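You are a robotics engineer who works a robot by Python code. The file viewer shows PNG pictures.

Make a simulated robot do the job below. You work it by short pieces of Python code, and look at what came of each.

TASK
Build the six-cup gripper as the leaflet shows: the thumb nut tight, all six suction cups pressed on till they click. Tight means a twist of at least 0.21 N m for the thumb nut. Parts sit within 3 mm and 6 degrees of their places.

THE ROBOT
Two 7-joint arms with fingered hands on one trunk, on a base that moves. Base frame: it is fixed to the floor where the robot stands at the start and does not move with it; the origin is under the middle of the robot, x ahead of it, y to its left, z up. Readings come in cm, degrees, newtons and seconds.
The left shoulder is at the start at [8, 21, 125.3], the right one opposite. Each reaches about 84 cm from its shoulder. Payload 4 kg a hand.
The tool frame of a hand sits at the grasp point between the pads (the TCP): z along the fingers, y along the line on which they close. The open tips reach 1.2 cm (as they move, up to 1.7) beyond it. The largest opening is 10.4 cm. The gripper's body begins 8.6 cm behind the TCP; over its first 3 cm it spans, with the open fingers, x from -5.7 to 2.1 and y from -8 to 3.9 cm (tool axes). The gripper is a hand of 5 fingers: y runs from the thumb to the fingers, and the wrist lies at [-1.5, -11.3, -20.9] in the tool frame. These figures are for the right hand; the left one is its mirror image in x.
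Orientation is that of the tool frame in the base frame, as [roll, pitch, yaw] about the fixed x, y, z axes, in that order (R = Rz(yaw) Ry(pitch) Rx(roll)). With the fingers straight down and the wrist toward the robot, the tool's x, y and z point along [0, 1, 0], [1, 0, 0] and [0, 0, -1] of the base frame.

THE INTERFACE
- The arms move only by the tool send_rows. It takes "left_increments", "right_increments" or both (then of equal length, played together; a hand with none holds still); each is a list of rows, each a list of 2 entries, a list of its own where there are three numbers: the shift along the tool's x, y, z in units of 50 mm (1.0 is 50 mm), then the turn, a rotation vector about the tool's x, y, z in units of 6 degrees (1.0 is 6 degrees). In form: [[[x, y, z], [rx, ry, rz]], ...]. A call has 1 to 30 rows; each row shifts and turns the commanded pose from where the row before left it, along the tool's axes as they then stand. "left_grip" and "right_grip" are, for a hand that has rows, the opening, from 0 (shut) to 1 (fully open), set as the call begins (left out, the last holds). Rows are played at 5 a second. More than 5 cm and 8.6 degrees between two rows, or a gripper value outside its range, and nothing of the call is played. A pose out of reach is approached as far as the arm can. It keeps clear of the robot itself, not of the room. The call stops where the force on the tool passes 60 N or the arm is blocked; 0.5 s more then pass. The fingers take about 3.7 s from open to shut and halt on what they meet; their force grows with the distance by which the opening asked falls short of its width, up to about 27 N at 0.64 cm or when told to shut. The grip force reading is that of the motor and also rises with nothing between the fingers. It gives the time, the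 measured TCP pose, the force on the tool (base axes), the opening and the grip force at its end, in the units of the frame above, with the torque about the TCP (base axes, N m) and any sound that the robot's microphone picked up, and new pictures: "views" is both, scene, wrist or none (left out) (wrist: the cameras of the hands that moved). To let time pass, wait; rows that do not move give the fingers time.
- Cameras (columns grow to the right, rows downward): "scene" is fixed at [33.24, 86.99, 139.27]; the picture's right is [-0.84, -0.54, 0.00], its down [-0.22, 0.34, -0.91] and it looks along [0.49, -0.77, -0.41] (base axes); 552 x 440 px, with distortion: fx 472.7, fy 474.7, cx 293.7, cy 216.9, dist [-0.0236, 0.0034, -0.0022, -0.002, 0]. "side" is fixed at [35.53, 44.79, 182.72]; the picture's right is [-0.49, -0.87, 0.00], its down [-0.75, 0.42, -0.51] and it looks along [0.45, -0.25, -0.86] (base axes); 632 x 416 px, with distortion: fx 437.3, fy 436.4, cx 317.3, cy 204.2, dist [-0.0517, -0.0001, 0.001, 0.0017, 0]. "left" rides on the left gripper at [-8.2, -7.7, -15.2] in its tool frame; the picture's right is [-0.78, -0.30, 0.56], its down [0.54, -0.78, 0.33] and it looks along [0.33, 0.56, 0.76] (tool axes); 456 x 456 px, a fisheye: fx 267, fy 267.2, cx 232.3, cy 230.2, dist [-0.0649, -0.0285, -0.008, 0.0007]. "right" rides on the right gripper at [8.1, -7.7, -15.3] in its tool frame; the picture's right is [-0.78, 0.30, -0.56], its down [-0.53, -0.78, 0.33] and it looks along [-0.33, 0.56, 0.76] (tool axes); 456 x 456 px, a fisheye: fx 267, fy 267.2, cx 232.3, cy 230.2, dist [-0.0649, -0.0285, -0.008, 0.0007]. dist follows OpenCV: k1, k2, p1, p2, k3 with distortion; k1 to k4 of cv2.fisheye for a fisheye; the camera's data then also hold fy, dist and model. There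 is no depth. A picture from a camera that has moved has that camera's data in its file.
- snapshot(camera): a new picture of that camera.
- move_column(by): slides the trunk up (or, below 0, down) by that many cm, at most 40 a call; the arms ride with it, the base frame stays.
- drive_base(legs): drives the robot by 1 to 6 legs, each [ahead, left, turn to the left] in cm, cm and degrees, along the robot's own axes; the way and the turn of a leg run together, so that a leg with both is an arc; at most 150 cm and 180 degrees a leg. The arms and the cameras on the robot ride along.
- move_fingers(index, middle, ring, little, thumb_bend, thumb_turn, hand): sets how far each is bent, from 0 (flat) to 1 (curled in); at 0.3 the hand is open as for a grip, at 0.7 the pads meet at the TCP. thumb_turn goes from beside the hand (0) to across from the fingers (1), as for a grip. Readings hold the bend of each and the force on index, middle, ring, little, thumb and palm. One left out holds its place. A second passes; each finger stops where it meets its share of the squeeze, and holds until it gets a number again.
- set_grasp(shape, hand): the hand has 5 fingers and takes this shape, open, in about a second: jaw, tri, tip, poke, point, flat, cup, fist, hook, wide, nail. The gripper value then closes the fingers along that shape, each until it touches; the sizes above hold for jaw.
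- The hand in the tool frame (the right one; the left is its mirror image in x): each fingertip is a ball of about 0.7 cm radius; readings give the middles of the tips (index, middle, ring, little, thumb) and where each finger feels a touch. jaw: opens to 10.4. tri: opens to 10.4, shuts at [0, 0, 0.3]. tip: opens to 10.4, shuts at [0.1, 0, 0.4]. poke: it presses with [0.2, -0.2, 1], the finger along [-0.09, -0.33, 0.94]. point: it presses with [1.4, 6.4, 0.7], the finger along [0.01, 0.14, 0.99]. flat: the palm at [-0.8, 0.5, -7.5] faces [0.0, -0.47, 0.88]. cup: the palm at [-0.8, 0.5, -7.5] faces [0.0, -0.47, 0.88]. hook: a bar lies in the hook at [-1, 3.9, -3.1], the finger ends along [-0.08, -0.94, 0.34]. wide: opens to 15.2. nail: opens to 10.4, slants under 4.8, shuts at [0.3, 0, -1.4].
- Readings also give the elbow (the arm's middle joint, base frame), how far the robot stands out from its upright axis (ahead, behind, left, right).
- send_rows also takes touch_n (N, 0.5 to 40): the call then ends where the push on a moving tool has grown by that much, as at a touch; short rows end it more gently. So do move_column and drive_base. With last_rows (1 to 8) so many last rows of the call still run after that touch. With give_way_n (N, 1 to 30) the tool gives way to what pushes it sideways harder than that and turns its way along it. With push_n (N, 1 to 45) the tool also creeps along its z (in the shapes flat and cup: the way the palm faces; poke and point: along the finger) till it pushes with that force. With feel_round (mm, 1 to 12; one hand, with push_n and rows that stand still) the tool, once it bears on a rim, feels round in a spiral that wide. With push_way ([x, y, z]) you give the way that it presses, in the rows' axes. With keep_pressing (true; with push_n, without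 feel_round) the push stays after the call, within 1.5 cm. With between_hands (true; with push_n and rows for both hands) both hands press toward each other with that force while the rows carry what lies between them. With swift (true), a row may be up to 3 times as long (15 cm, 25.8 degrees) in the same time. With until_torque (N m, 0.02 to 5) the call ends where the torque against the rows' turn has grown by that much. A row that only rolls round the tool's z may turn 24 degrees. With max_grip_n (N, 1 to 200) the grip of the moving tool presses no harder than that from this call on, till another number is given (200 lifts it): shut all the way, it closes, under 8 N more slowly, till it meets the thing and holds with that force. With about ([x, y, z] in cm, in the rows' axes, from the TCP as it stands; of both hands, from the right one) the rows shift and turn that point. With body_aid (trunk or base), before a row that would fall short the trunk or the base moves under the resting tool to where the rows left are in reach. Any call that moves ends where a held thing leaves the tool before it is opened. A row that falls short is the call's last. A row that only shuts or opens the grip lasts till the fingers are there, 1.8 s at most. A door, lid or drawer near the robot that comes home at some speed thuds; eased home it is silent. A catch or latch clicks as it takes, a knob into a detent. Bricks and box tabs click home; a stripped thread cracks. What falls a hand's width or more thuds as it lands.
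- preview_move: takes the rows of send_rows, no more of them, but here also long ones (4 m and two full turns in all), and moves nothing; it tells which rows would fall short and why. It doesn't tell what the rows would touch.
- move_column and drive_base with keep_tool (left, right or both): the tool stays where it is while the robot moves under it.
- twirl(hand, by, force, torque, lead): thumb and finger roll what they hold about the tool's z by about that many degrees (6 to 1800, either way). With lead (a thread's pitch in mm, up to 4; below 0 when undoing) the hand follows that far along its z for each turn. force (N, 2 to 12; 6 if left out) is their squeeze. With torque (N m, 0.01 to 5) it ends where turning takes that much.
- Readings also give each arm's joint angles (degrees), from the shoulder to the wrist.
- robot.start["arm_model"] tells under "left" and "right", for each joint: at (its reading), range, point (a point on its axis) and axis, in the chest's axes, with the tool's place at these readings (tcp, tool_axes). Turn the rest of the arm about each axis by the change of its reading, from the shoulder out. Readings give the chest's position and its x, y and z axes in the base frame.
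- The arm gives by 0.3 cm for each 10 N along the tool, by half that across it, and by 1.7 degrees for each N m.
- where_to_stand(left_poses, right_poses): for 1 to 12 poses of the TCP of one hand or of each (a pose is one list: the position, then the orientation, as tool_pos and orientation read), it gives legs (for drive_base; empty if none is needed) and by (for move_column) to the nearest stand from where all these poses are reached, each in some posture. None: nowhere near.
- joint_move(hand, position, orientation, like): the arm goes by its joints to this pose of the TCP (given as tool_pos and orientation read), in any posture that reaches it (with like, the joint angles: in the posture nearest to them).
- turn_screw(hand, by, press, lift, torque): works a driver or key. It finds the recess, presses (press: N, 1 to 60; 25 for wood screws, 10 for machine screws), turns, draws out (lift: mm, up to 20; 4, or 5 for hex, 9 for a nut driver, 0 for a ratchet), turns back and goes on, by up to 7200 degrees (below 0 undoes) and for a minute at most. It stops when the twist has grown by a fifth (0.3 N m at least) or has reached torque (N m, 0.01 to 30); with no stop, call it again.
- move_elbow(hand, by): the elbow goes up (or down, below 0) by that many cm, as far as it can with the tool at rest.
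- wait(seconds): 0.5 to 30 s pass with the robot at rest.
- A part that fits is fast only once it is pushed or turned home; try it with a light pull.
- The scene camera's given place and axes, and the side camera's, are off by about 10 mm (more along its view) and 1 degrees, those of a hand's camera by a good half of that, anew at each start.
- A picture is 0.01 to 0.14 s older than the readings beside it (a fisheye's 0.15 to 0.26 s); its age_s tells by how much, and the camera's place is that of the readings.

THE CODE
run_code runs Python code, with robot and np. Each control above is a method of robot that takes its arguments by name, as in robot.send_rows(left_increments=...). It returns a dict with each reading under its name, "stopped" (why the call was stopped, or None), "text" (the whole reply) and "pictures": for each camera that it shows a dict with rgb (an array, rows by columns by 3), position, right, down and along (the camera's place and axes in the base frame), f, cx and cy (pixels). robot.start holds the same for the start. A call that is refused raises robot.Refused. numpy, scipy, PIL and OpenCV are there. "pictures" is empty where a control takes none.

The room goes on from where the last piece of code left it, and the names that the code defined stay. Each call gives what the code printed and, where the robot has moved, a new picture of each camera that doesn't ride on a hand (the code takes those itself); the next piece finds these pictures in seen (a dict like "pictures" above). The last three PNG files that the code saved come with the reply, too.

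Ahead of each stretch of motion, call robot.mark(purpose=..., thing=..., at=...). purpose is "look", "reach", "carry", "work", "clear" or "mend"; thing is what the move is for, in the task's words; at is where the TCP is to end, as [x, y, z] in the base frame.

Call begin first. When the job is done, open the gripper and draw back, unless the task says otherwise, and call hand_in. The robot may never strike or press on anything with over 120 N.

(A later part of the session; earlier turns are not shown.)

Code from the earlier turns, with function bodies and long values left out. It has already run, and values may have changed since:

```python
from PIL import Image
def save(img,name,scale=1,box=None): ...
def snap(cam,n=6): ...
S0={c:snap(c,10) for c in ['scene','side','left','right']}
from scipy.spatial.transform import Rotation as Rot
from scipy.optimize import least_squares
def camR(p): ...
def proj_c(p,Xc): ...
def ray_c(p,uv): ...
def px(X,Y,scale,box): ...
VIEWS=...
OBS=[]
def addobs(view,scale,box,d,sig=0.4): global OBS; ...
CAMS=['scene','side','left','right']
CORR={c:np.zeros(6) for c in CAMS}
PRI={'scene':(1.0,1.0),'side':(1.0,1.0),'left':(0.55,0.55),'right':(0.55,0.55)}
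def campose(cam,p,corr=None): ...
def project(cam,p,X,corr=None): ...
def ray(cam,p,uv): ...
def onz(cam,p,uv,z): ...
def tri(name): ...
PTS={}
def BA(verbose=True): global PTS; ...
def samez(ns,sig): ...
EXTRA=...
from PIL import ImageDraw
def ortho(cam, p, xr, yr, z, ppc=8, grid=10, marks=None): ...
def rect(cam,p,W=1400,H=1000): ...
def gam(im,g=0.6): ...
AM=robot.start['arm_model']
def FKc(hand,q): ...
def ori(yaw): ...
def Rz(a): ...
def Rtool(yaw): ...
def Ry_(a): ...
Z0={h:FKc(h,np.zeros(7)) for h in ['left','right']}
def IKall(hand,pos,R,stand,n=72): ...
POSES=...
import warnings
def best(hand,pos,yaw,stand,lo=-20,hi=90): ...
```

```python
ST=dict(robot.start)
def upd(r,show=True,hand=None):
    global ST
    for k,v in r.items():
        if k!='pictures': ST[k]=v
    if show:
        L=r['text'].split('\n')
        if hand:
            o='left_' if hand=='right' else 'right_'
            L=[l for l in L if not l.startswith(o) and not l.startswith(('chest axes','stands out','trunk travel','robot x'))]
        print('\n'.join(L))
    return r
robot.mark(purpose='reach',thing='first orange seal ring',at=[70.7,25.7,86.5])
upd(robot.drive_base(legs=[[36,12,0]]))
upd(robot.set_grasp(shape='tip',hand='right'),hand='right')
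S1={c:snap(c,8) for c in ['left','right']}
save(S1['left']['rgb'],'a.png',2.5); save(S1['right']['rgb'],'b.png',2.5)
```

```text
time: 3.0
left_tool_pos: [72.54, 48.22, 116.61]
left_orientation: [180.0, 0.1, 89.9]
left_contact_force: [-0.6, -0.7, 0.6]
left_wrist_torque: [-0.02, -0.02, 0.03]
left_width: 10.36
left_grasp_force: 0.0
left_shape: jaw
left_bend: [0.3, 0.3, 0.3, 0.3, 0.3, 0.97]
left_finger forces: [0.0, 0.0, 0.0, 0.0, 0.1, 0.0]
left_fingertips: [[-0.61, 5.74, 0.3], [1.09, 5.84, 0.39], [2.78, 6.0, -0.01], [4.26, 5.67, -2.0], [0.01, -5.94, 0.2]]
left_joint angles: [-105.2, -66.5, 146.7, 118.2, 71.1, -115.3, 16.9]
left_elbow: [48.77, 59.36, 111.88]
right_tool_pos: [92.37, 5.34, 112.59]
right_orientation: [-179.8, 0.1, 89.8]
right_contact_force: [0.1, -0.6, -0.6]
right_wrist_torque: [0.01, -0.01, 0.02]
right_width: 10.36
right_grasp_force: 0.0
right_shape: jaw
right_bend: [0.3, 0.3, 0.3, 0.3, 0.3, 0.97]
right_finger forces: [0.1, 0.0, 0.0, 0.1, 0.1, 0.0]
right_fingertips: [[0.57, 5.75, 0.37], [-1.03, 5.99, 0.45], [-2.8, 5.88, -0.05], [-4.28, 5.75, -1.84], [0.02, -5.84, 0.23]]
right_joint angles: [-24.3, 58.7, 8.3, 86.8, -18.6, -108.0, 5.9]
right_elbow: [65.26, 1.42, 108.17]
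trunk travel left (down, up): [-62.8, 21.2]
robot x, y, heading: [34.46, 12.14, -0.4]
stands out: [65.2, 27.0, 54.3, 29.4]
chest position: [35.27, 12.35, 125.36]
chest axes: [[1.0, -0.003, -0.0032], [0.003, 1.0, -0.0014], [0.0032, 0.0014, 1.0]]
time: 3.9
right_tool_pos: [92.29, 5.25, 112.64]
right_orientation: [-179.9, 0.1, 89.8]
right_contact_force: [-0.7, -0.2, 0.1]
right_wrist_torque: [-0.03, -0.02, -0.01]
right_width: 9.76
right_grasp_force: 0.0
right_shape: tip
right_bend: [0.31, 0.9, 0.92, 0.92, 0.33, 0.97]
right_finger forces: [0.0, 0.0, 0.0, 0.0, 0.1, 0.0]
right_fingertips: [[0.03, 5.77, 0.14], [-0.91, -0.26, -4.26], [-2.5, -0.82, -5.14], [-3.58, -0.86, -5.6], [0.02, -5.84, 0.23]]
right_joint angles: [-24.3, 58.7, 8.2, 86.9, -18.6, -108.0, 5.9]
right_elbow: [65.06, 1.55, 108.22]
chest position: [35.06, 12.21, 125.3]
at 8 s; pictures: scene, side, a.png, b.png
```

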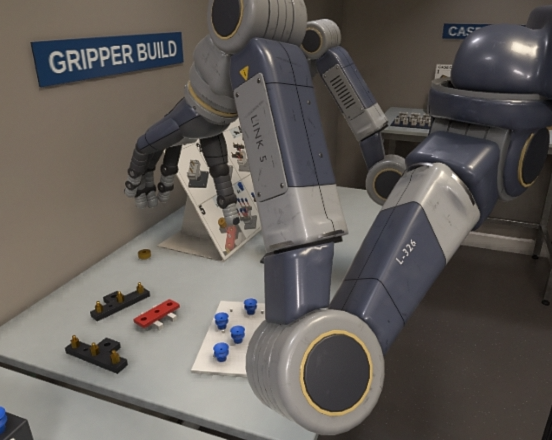

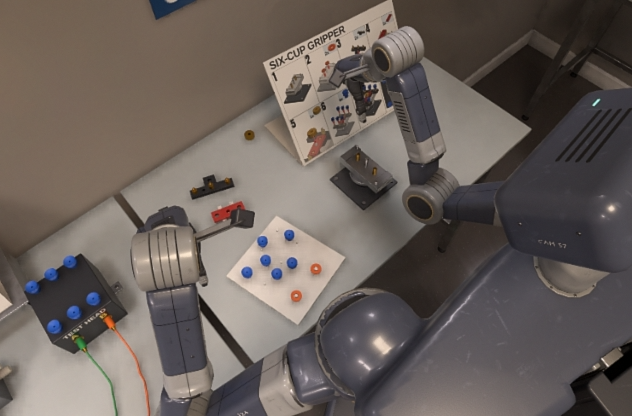

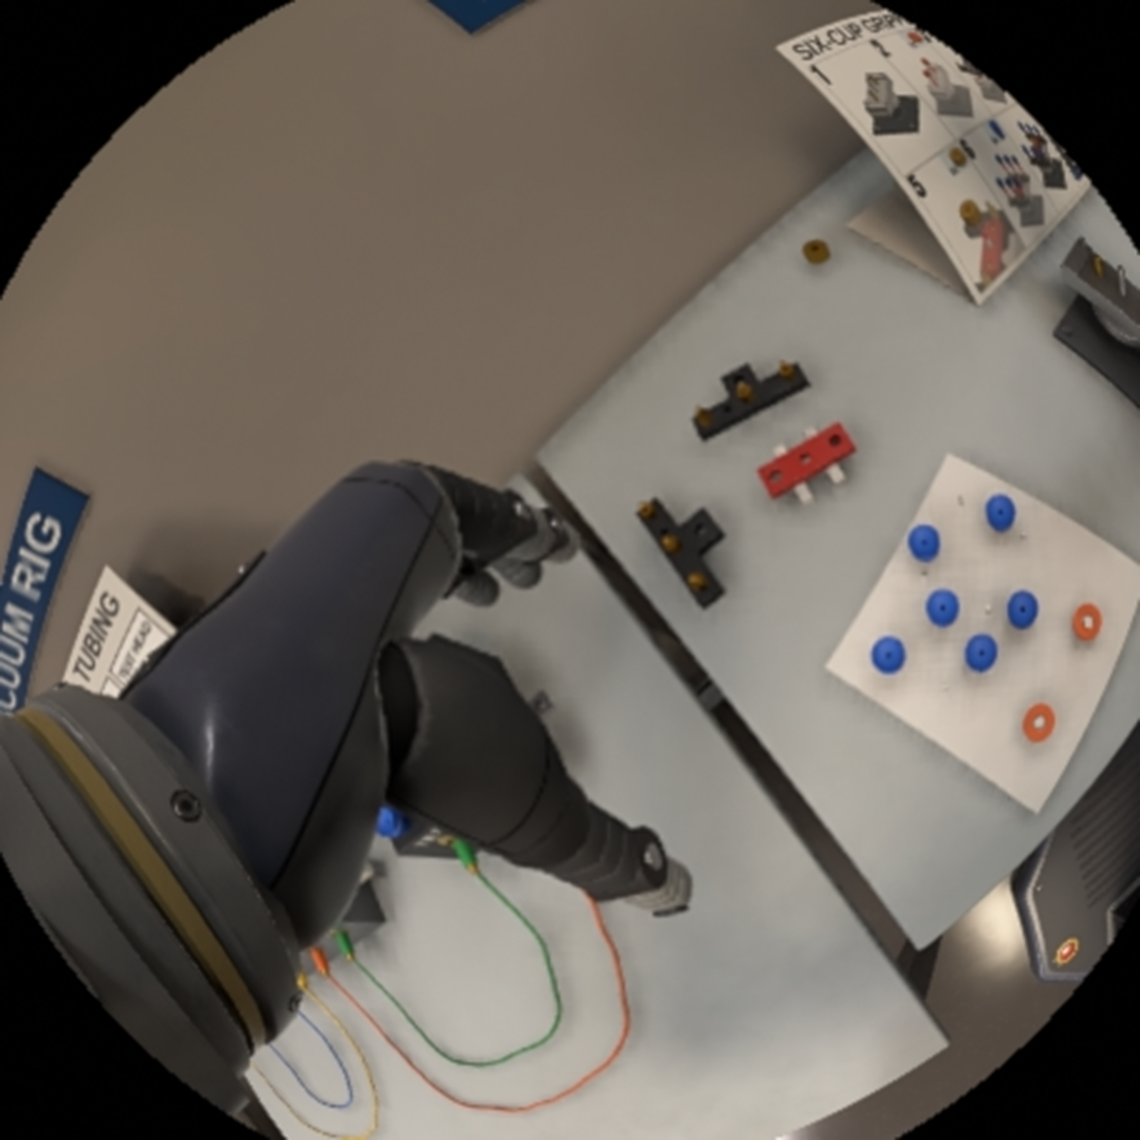

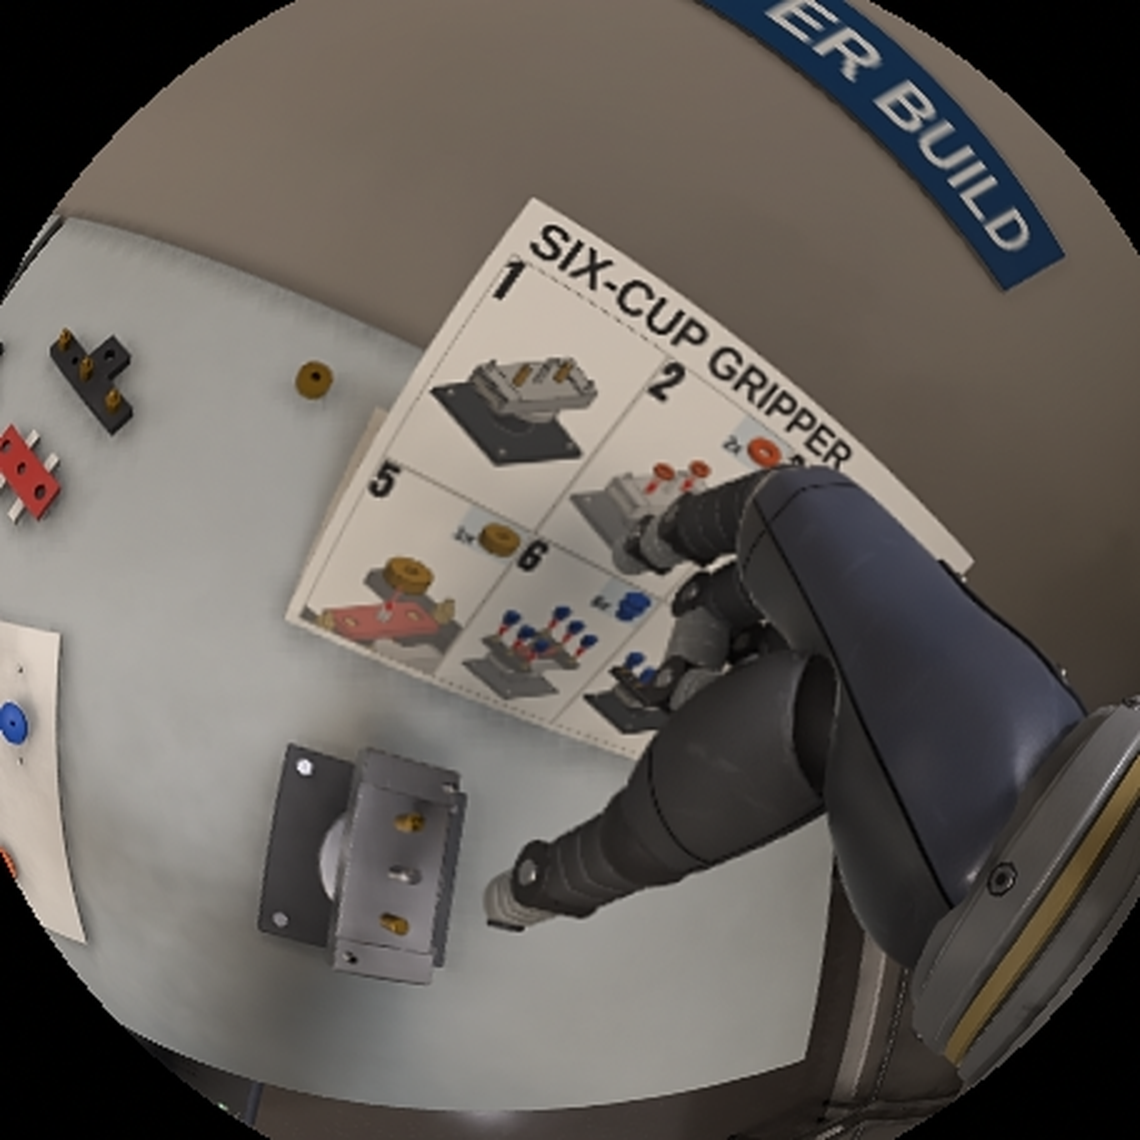

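```python
VIEWS['left1']=('left',S1['left']); VIEWS['right1']=('right',S1['right'])
print(S1['left']['position'],S1['right']['position'])
save(gam(S1['right']['rgb'],0.8),'a.png',10,(95,290,195,400))
save(gam(S1['right']['rgb'],0.7),'b.png',8,(0,120,140,260))
save(gam(S1['left']['rgb'],0.7),'c.png',7,(245,85,400,250))
```

```text
[ 64.67  40.19 131.98] [ 84.54  13.49 127.81]
at 8 s; pictures: a.png, b.png, c.png
```

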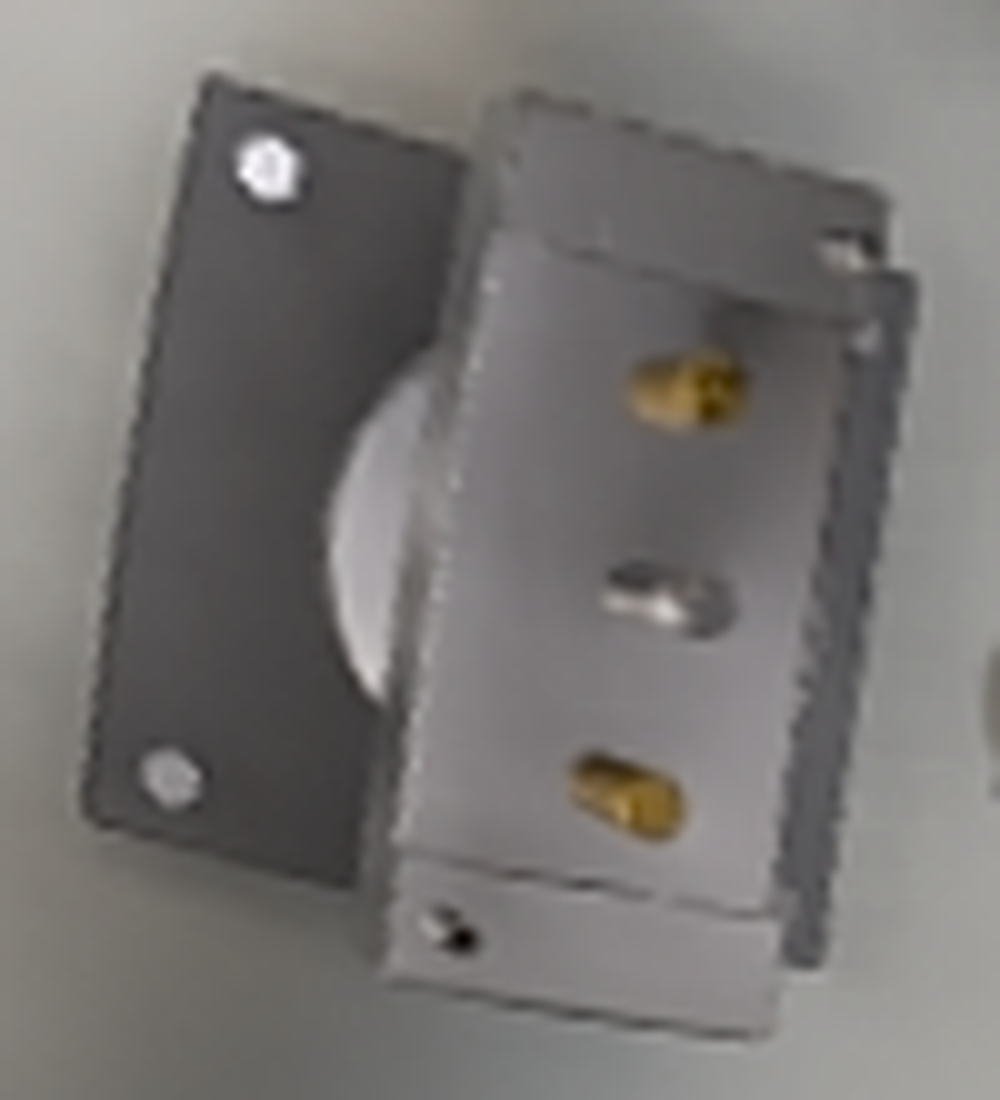

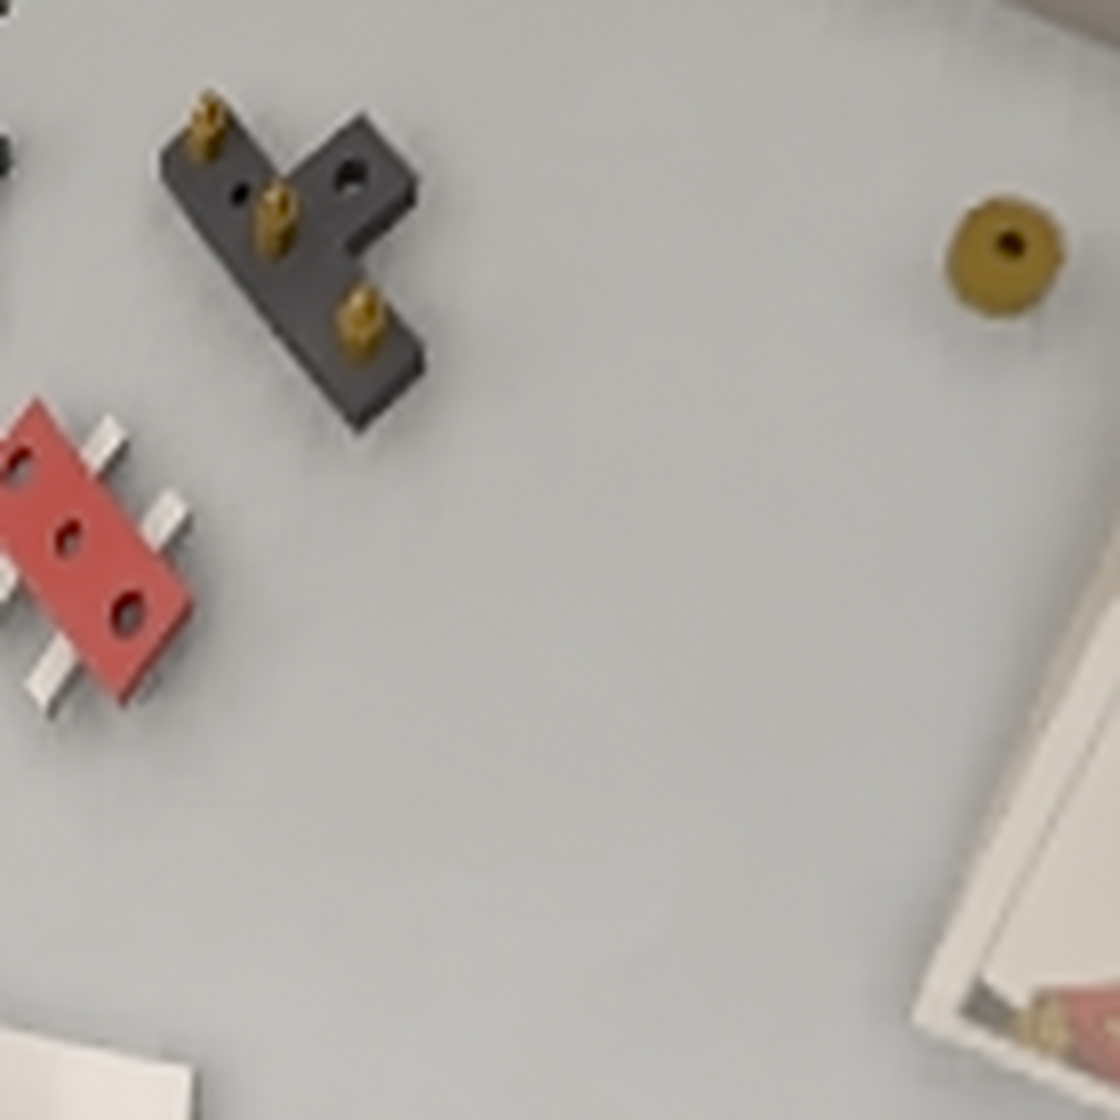

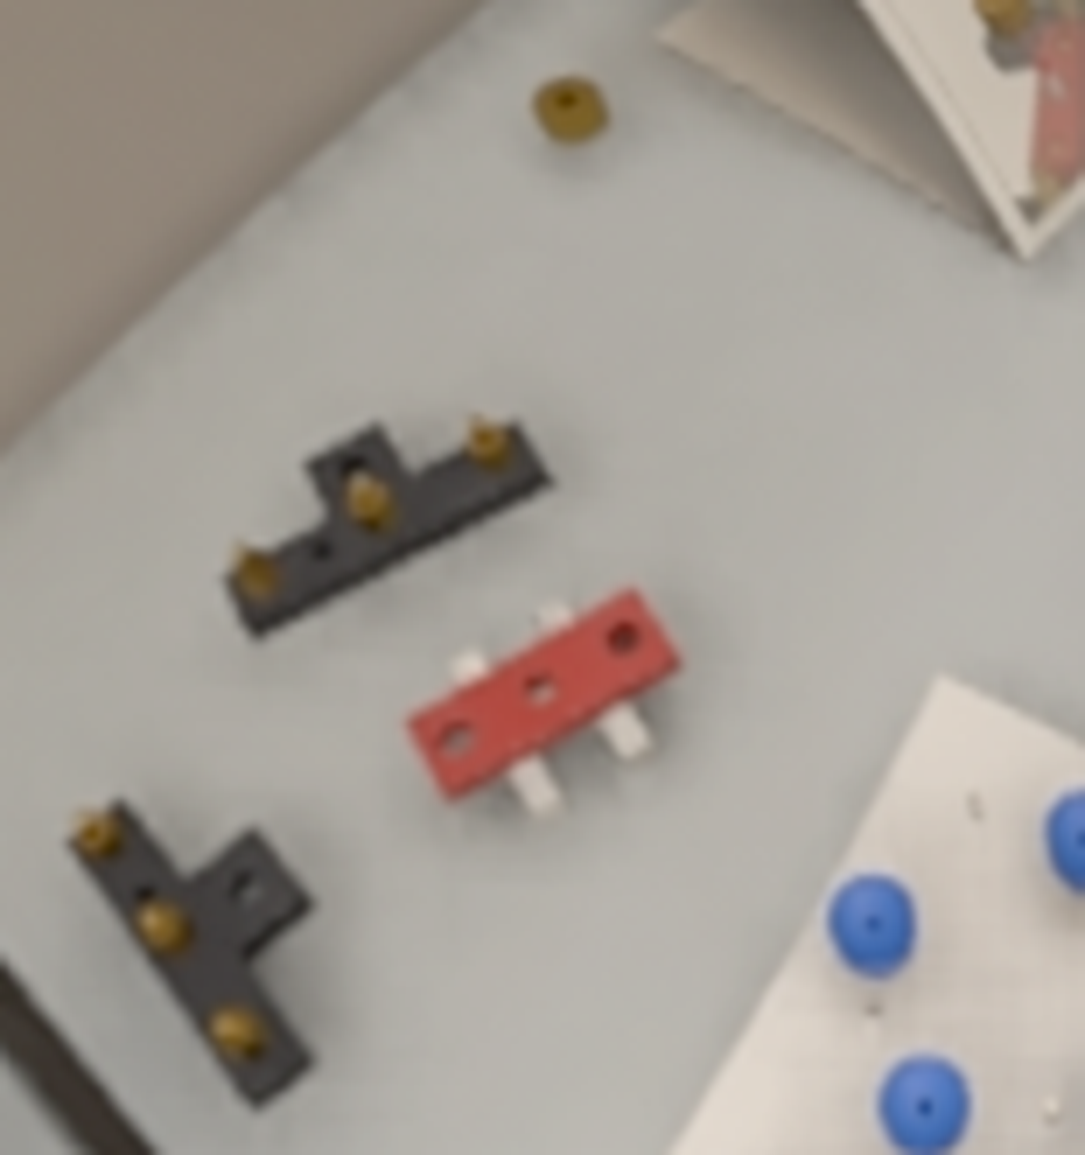

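```python
save(gam(S1['left']['rgb'],0.8),'a.png',7,(325,175,456,330))
save(rect('right',S1['right']),'b.png')
save(gam(S1['left']['rgb'],0.8),'c.png',7,(300,0,456,150))
```

```text
at 8 s; pictures: a.png, b.png, c.png
```

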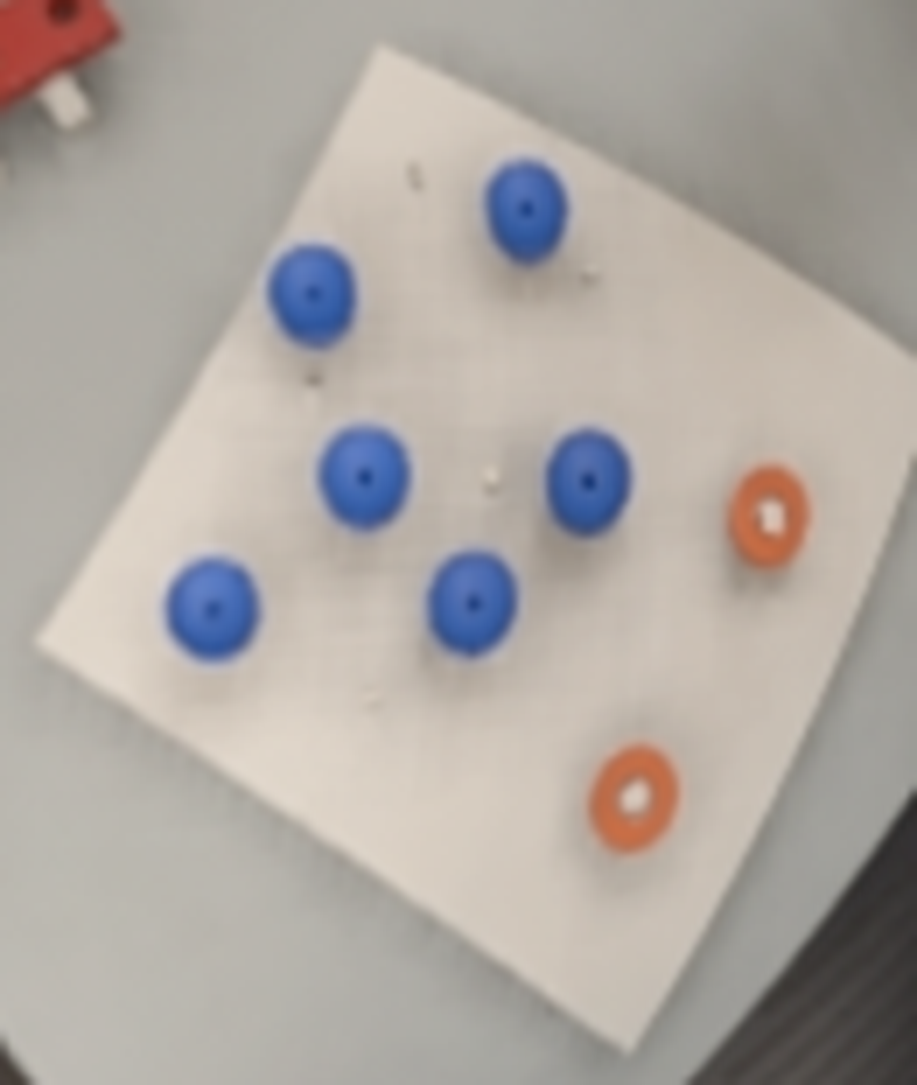

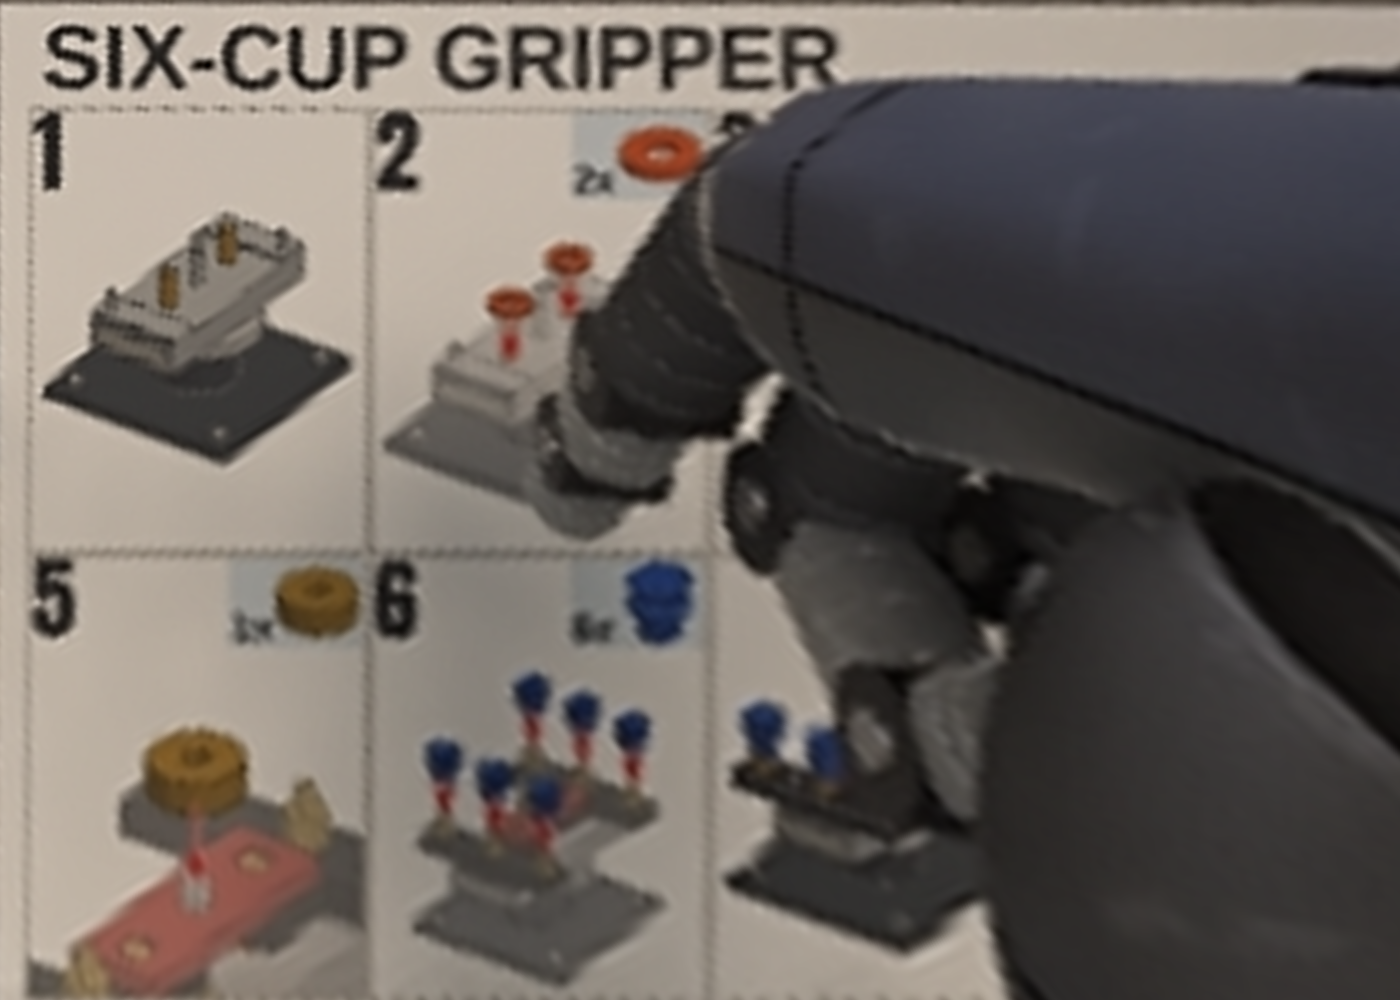

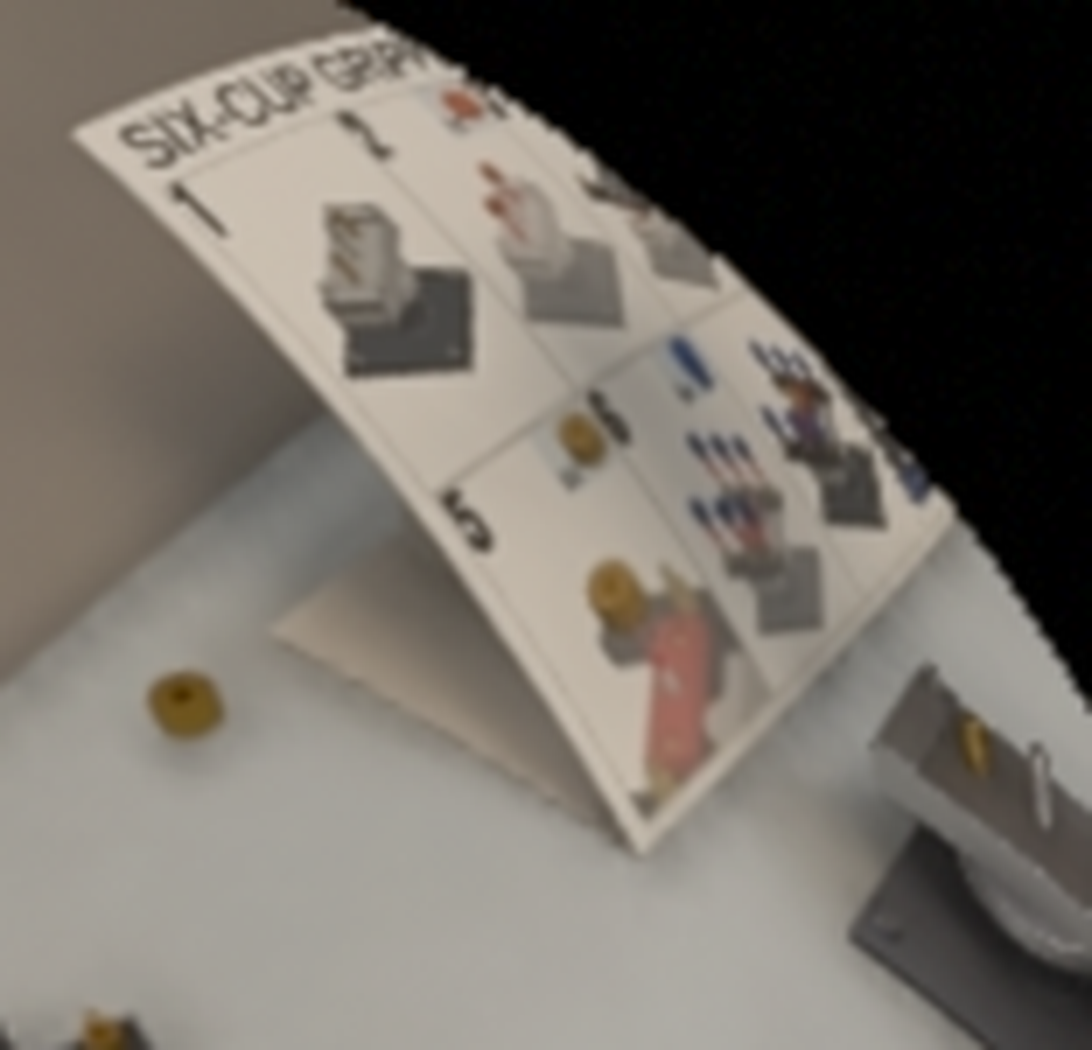

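```python
addobs('right1',10,(95,290),dict(f1=(208,72),f2=(84,820),pF=(714,390),stud=(706,605),pN=(652,808)))
addobs('right1',8,(0,120),dict(nut=(1011,243),aH=(351,177),ah=(240,193),r1=(128,613),r2=(68,538),r3=(18,465),t1=(195,1068),L4=(912,1020)))
addobs('left1',7,(245,85),dict(nut=(567,101),L5=(655,37),L4=(1027,261),aH=(354,469),ah=(321,549),r1=(623,637),r2=(540,688),r3=(456,738),bH=(246,887),bh=(146,895)))
addobs('left1',7,(325,175),dict(cA=(526,208),cB=(313,292),cC=(365,476),cD=(589,481),cE=(474,603),cF=(213,609),s1=(771,517),s2=(635,798),t1=(381,42),t3=(630,1054),t4=(34,642)))
addobs('left1',7,(300,0),dict(L1=(68,134),f1=(850,935),pF=(970,722),stud=(1041,752)),0.5)
VC={}
def BA(verbose=True,only=None,vs=(0.04,0.07)):
    global PTS
    cnt={}
    for o in OBS: cnt[o[1]]=cnt.get(o[1],0)+1
    names=sorted(k for k in cnt if cnt[k]>=2)
    hv=[v for v in VIEWS if VIEWS[v][0] in('left','right')]
    nb=24+6*len(hv)
    x0=np.r_[np.concatenate([CORR[c] for c in CAMS]),np.concatenate([VC.get(v,np.zeros(6)) for v in hv]),np.concatenate([PTS[n] if n in PTS else tri(n) for n in names])]
    byview={v:[o for o in OBS if o[0]==v and o[1] in names] for v in VIEWS}
    idx={n:i for i,n in enumerate(names)}
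    pre={v:(np.array([idx[o[1]] for o in os_]),np.array([o[2] for o in os_]),np.array([o[3] for o in os_])[:,None]) for v,os_ in byview.items() if os_}
    def unpack(x): return {c:x[6*i:6*i+6] for i,c in enumerate(CAMS)},{v:x[24+6*i:30+6*i] for i,v in enumerate(hv)},x[nb:].reshape(-1,3)
    def f(x):
        co,vc,P=unpack(x); r=[]
        for v,(ii,uv0,sg) in pre.items():
            cam,p=VIEWS[v]
            r.append(((project(cam,p,P[ii],co[cam]+vc.get(v,0))-uv0)/sg).ravel())
        for c in CAMS:
            r.append(co[c][:3]/PRI[c][0]*1.2); r.append(co[c][3:]/PRI[c][1]*1.2)
        for v in hv: r.append(vc[v][:3]/vs[0]); r.append(vc[v][3:]/vs[1])
        pt=dict(zip(names,P))
        for e in EXTRA: r.append(np.atleast_1d(e(pt,co)).ravel())
        return np.concatenate(r)
    s=least_squares(f,x0,loss='soft_l1',f_scale=2,max_nfev=15)
    co,vc,P=unpack(s.x); CORR.update(co); VC.update(vc); PTS=dict(zip(names,P))
    C=np.linalg.inv(s.jac.T@s.jac); sd=np.sqrt(np.diag(C))
    if verbose:
        for i,c in enumerate(CAMS): print(c,CORR[c],sd[6*i:6*i+6])
        for v in hv: print(v,VC[v])
        for i,n in enumerate(names):
            if only and n not in only: continue
            print(n,PTS[n],sd[nb+3*i:nb+3+3*i],' '.join('%s:%.1f'%(o[0],np.linalg.norm(project(*VIEWS[o[0]],PTS[n],CORR[VIEWS[o[0]][0]]+VC.get(o[0],0))[0]-o[2])) for o in OBS if o[1]==n))
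BA()
```

```text
scene [-0.11  0.71  1.67  0.38  0.39 -0.13] [0.37 0.37 0.38 0.17 0.16 0.14]
side [ 0.92  0.08  0.23 -0.06 -0.3   0.18] [0.42 0.45 0.36 0.24 0.2  0.14]
left [-0.31  0.03 -0.47 -0.02  0.31 -0.23] [0.33 0.31 0.32 0.17 0.18 0.17]
right [-0.26 -0.24  0.02 -0.23  0.03 -0.28] [0.33 0.33 0.32 0.15 0.19 0.13]
left0 [ 0.01  0.   -0.   -0.02  0.01 -0.01]
right0 [-0.   -0.   -0.   -0.02  0.    0.02]
left1 [-0.01 -0.   -0.    0.02 -0.01  0.  ]
right1 [ 0.    0.    0.    0.02 -0.   -0.02]
L1 [113.72  15.89 111.  ] [0.36 0.35 0.36] scene0:0.1 side0:0.3 right0:0.2 left1:0.6
L2 [120.11 -25.46 111.02] [0.48 0.42 0.4 ] scene0:0.0 right0:0.0
L3 [105.23 -27.45  85.15] [0.45 0.44 0.43] scene0:0.3 side0:0.3 right0:0.3
L4 [98.82 13.62 85.14] [0.35 0.36 0.37] scene0:0.3 side0:0.2 right0:0.5 right1:0.3 left1:0.4
L5 [117.56  16.66  85.01] [0.45 0.4  0.42] scene0:0.3 side0:0.2 left1:0.2
a1 [103.4   34.06  87.91] [0.37 0.37 0.36] scene0:0.4 side0:0.5
a2 [104.08  38.43  87.91] [0.36 0.37 0.36] scene0:0.1 side0:0.2
a3 [104.72  42.81  87.9 ] [0.37 0.37 0.36] scene0:0.2 side0:0.2
aH [106.71  38.07  85.91] [0.35 0.37 0.36] right0:0.1 scene0:0.1 side0:0.3 right1:0.4 left1:0.1
ah [104.52  40.58  85.91] [0.35 0.37 0.36] scene0:0.3 side0:0.2 right1:0.2 left1:0.5
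b1 [99.39 51.53 87.91] [0.35 0.36 0.36] scene0:0.0 side0:0.0
b2 [94.95 50.98 87.91] [0.35 0.36 0.36] scene0:0.2 side0:0.3
b3 [90.56 50.39 87.91] [0.34 0.36 0.36] scene0:0.3 side0:0.4
bH [95.39 48.4  85.91] [0.34 0.36 0.36] right0:0.2 scene0:0.0 side0:0.3 left1:0.2
bh [97.25 51.28 85.91] [0.34 0.36 0.36] scene0:0.1 side0:0.1 left1:0.2
cA [80.96 27.13 87.48] [0.33 0.35 0.34] side0:0.1 scene0:0.1 right0:0.2 left0:0.6 left1:0.1
cB [82.56 33.6  87.49] [0.33 0.35 0.34] side0:0.1 scene0:0.1 right0:0.2 left0:0.3 left1:0.3
cC [77.67 35.09 87.49] [0.33 0.35 0.34] side0:0.1 scene0:0.1 right0:0.1 left0:0.1 left1:0.2
cD [74.03 29.95 87.49] [0.32 0.35 0.34] side0:0.2 scene0:0.1 right0:0.2 left0:0.4 left1:0.1
cE [73.29 34.29 87.49] [0.32 0.35 0.34] side0:0.2 scene0:0.1 right0:0.1 left0:0.4 left1:0.2
cF [77.01 40.18 87.49] [0.32 0.35 0.34] side0:0.3 scene0:0.2 right0:0.0 left0:0.2 left1:0.0
f1 [91.63  9.59 85.22] [0.34 0.36 0.35] side0:0.5 left0:0.6 scene0:0.0 right0:0.2 right1:0.2 left1:0.3
f2 [79.08  6.73 85.23] [0.34 0.36 0.35] side0:0.4 left0:0.8 scene0:0.2 right0:0.1 right1:0.3
f3 [81.93 -5.68 85.22] [0.35 0.37 0.35] side0:0.3 left0:0.2 scene0:0.3 right0:0.1
nut [115.85  22.2   86.21] [0.38 0.37 0.38] scene0:0.1 side0:0.0 right0:0.3 right1:0.2 left1:0.1
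pF [89.74  2.53 93.8 ] [0.34 0.35 0.35] side0:0.4 scene0:0.1 right0:0.4 right1:0.1 left1:0.7
pN [83.86  1.19 93.81] [0.34 0.35 0.34] side0:0.2 scene0:0.4 right0:0.3 right1:0.2
r1 [94.76 34.55 86.51] [0.34 0.36 0.35] right0:0.3 left0:0.0 scene0:0.2 side0:0.3 right1:0.1 left1:0.2
r2 [94.96 37.51 86.52] [0.34 0.36 0.35] right0:0.2 left0:0.3 scene0:0.0 side0:0.1 right1:0.0 left1:0.0
r3 [95.21 40.49 86.52] [0.34 0.36 0.35] right0:0.2 left0:0.7 scene0:0.1 side0:0.2 right1:0.2 left1:0.1
s1 [70.25 25.67 86.94] [0.33 0.35 0.34] side0:0.4 scene0:0.1 right0:0.3 left0:0.3 left1:0.4
s2 [66.68 32.76 86.94] [0.32 0.35 0.34] side0:0.1 scene0:0.1 right0:0.0 left0:0.1 left1:0.1
stud [86.81  1.84 94.8 ] [0.34 0.35 0.35] side0:0.3 scene0:0.5 right0:0.3 right1:0.2 left1:0.3
t1 [88.44 27.12 85.37] [0.34 0.36 0.34] side0:0.2 scene0:0.0 right0:0.5 left0:0.4 right1:0.1 left1:0.3
t2 [69.89 17.72 85.36] [0.33 0.36 0.34] side0:0.3 scene0:0.2 right0:0.5 left0:0.2
t3 [60.94 35.38 85.36] [0.33 0.35 0.34] side0:0.1 scene0:0.3 left0:0.9 left1:0.1
t4 [79.51 44.79 85.36] [0.33 0.35 0.34] side0:0.1 scene0:0.1 left0:0.6 left1:0.1
at 8 s; pictures: none, as the robot has not moved
```

```python
from scipy.spatial.transform import Slerp
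def pose(hand): return np.array(ST[hand+'_tool_pos'],float), Rot.from_euler('xyz',ST[hand+'_orientation'],degrees=True).as_matrix()
def asR(y): return Rtool(y) if np.isscalar(y) else np.array(y)
def plan(hand,wps,v=3.6,w=7.0,rad=5.0,start=None,ease=2.0):
    p0,R0=pose(hand) if start is None else start
    P=[p0]; Rs=[R0]
    for p,y in wps: P.append(np.array(p,float)); Rs.append(Rs[-1] if y is None else asR(y))
    P=np.array(P); n=len(P)-1; sl=Slerp(np.arange(n+1),Rot.from_matrix(np.array(Rs)))
    Q=np.c_[P,np.arange(n+1)]; L=np.maximum(np.linalg.norm(np.diff(P,axis=0),axis=1),1e-6)
    D=[Q[0]]
    for i in range(1,n):
        a=Q[i]+(Q[i-1]-Q[i])*min(0.5,rad/L[i-1]); b=Q[i]+(Q[i+1]-Q[i])*min(0.5,rad/L[i])
        s=D[-1]; D+= [s+(a-s)*t for t in np.linspace(0,1,20)[1:]]
        D+=[(1-t)**2*a+2*t*(1-t)*Q[i]+t*t*b for t in np.linspace(0,1,20)[1:]]
    s=D[-1]; D+=[s+(Q[-1]-s)*t for t in np.linspace(0,1,20)[1:]]
    D=np.array(D); RR=sl(np.clip(D[:,3],0,n))
    c=np.r_[0,np.cumsum(np.maximum(np.linalg.norm(np.diff(D[:,:3],axis=0),axis=1)/v,np.degrees((RR[:-1].inv()*RR[1:]).magnitude())/w)+1e-9)]
    N=max(1,int(np.ceil(c[-1]+min(ease,c[-1]))))
    tt=np.arange(N)+0.5; vel=np.minimum(1,np.minimum(tt,N-tt)/max(ease,1e-3)); s=np.r_[0,np.cumsum(vel)]; s=s/s[-1]*c[-1]
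    X=np.array([np.interp(s,c,D[:,j]) for j in range(4)]).T
    return X[:,:3],sl(np.clip(X[:,3],0,n)).as_matrix()
def torows(X,R):
    return [[(R[i].T@(X[i+1]-X[i])/5).round(5).tolist(),(np.degrees(Rot.from_matrix(R[i].T@R[i+1]).as_rotvec())/6).round(5).tolist()] for i in range(len(X)-1)]
ZR=[[0,0,0],[0,0,0]]
def brief(r,hand):
    keep=('time',)+tuple(hand+'_'+k for k in ('tool_pos','orientation','contact_force','wrist_torque','width','grasp_force','finger forces','joint angles'))
    skip=('left_','right_','chest','stands','trunk','robot x')
    for l in r['text'].split('\n'):
        if l.startswith(keep) or not l.startswith(skip) or (l.startswith(hand) and not l.startswith(tuple(hand+'_'+k for k in ('shape','bend','fingertips','elbow')))): print(l)
    ft=np.array(ST[hand+'_fingertips']); print('index',ft[0],'thumb',ft[4],'mid',(ft[0]+ft[4])/2)
def go(hand,wps,grip=None,v=3.6,w=7.0,rad=5.0,hold=0,ease=2.0,preview=False,show=True,**kw):
    rows=(torows(*plan(hand,wps,v,w,rad,ease=ease)) if wps else [])+[ZR]*hold
    if preview:
        print(len(rows),'rows;',robot.preview_move(**{hand+'_increments':rows})['text']); return
    a={hand+'_increments':rows}
    if grip is not None: a[hand+'_grip']=float(grip)
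    r=upd(robot.send_rows(**a,**kw),False)
    if show: brief(r,hand)
    return r
wp=[([74,22,101],72),([70.25,25.67,92.0],80)]
go('right',wp,preview=True)
go('right',wp,grip=0.42)
def view(name,cam,n=6):
    p=snap(cam,n); 
    if cam in('left','right'): p['tool']=pose(cam); p['tips']=np.array(ST[cam+'_fingertips'])
    VIEWS[name]=(cam,p); return p
p=view('right2','right'); save(p['rgb'],'a.png',2.5)
```

```text
16 rows; every row is in reach
right fingertips at the last pose, as now bent (base frame): [[71.1, 31.3, 91.8], [70.9, 25.0, 96.7], [72.4, 24.4, 97.5], [73.6, 24.1, 98.1], [69.1, 19.7, 91.8]]
time: 13.9
right_tool_pos: [70.31, 25.39, 92.03]
right_orientation: [179.9, -0.1, 169.8]
right_contact_force: [0.0, 0.0, -0.3]
right_wrist_torque: [0.0, -0.05, 0.01]
right_width: 4.38
right_grasp_force: 0.0
right_finger forces: [0.0, 0.0, 0.0, 0.0, 0.0, 0.0]
right_joint angles: [-41.4, 22.7, 1.3, 95.8, 22.3, -88.5, -34.5]
right joints allow a turn about the tool's z of: [210.0, -160.0]
index [0.01 2.87 0.4 ] thumb [ 0.01 -2.94  0.32] mid [ 0.01 -0.03  0.36]
at 14 s; pictures: scene, side, a.png
```

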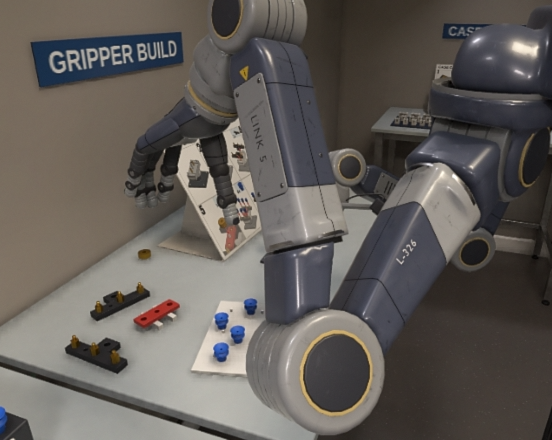

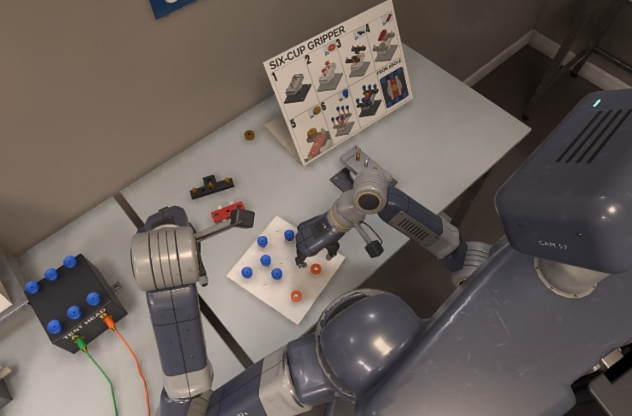

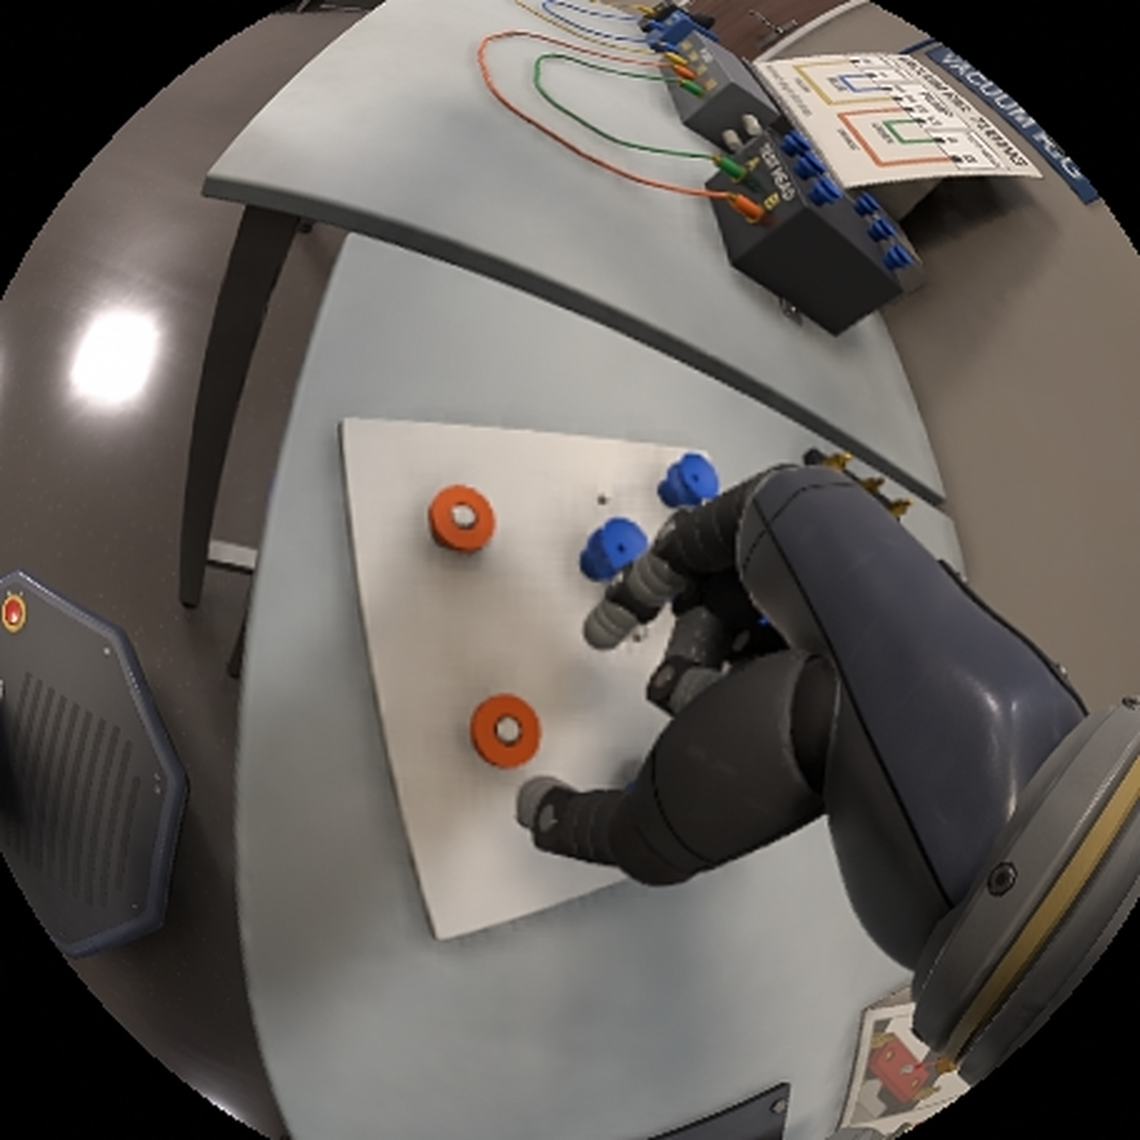

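```python
for h in ['left','right']:
    t=np.array(robot.start[h+'_tool_pos']); R=Rot.from_euler('xyz',robot.start[h+'_orientation'],degrees=True).as_matrix(); q=robot.start['pictures'][h]
    print(h,R.T@(q['position']-t),(R.T@camR(q)).T.round(4).tolist())
t,R=p['tool']; print(R.T@(p['position']-t),(R.T@camR(p)).T.round(4).tolist())
r=robot.snapshot(camera='right'); print(r['text'],r['taken'],r['pictures']['right']['position'],p['position'])
def circ(c,r,n=48,R=None):
    a=np.linspace(0,2*np.pi,n); P=np.c_[r*np.cos(a),r*np.sin(a),0*a]
    return np.array(c)+(P if R is None else P@R.T)
def vcorr(name): return CORR[VIEWS[name][0]]+VC.get(name,0)
def ball(name,c,r):
    o,_=campose(*VIEWS[name],vcorr(name)); z=(c-o)/np.linalg.norm(c-o); x=np.cross(z,[0,0,1.]); x/=np.linalg.norm(x)
    return circ(c,r,R=np.c_[x,np.cross(z,x),z])
def show(name,fn,box,scale,lines=(),pts=(),g=0.8):
    cam,p=VIEWS[name]; box=tuple(int(b) for b in box)
    im=Image.fromarray(gam(p['rgb'],g)).crop(box); im=im.resize((int(im.width*scale),int(im.height*scale)),Image.BICUBIC); d=ImageDraw.Draw(im,'RGBA')
    T=lambda X:(project(cam,p,X,vcorr(name))+0.5-box[:2])*scale
    for L in lines: d.line([tuple(u) for u in T(np.array(L))],fill=(0,255,0,200),width=1)
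    for X in pts:
        u,v=T(np.array(X))[0]; d.line([(u-5,v),(u+5,v)],fill=(0,255,255,255)); d.line([(u,v-5),(u,v+5)],fill=(0,255,255,255))
    if fn: im.save(fn)
    return im
def around(name,X,half):
    u,v=project(*VIEWS[name],np.array(X),vcorr(name))[0]; u=int(round(u));v=int(round(v)); return (u-half,v-half,u+half,v+half)
def tipsW(name):
    q=VIEWS[name][1]; t,R=q['tool']; return t+q['tips']@R.T
tw=tipsW('right2')
show('right2','a.png',(165,175,295,350),6,[ball('right2',tw[0],.7),ball('right2',tw[4],.7)],[PTS[k] for k in['s1','s2','cE','cF']])
show('right2','b.png',(120,150,330,456),4,[],[PTS[k] for k in['t2','t3','f1']])
```

```text
left [ -8.2   -7.62 -15.17] [[-0.7752, -0.2975, 0.5573], [0.5364, -0.7759, 0.332], [0.3336, 0.5563, 0.7611]]
right [  8.06  -7.71 -15.29] [[-0.7767, 0.2944, -0.5568], [-0.5337, -0.7772, 0.3335], [-0.3346, 0.5562, 0.7607]]
[  8.28  -7.62 -15.09] [[-0.7771, 0.296, -0.5555], [-0.5338, -0.7775, 0.3325], [-0.3335, 0.555, 0.7621]]
taken  [ 60.83  19.33 107.12] [ 60.83  19.33 107.12]
at 14 s; pictures: a.png, b.png
```

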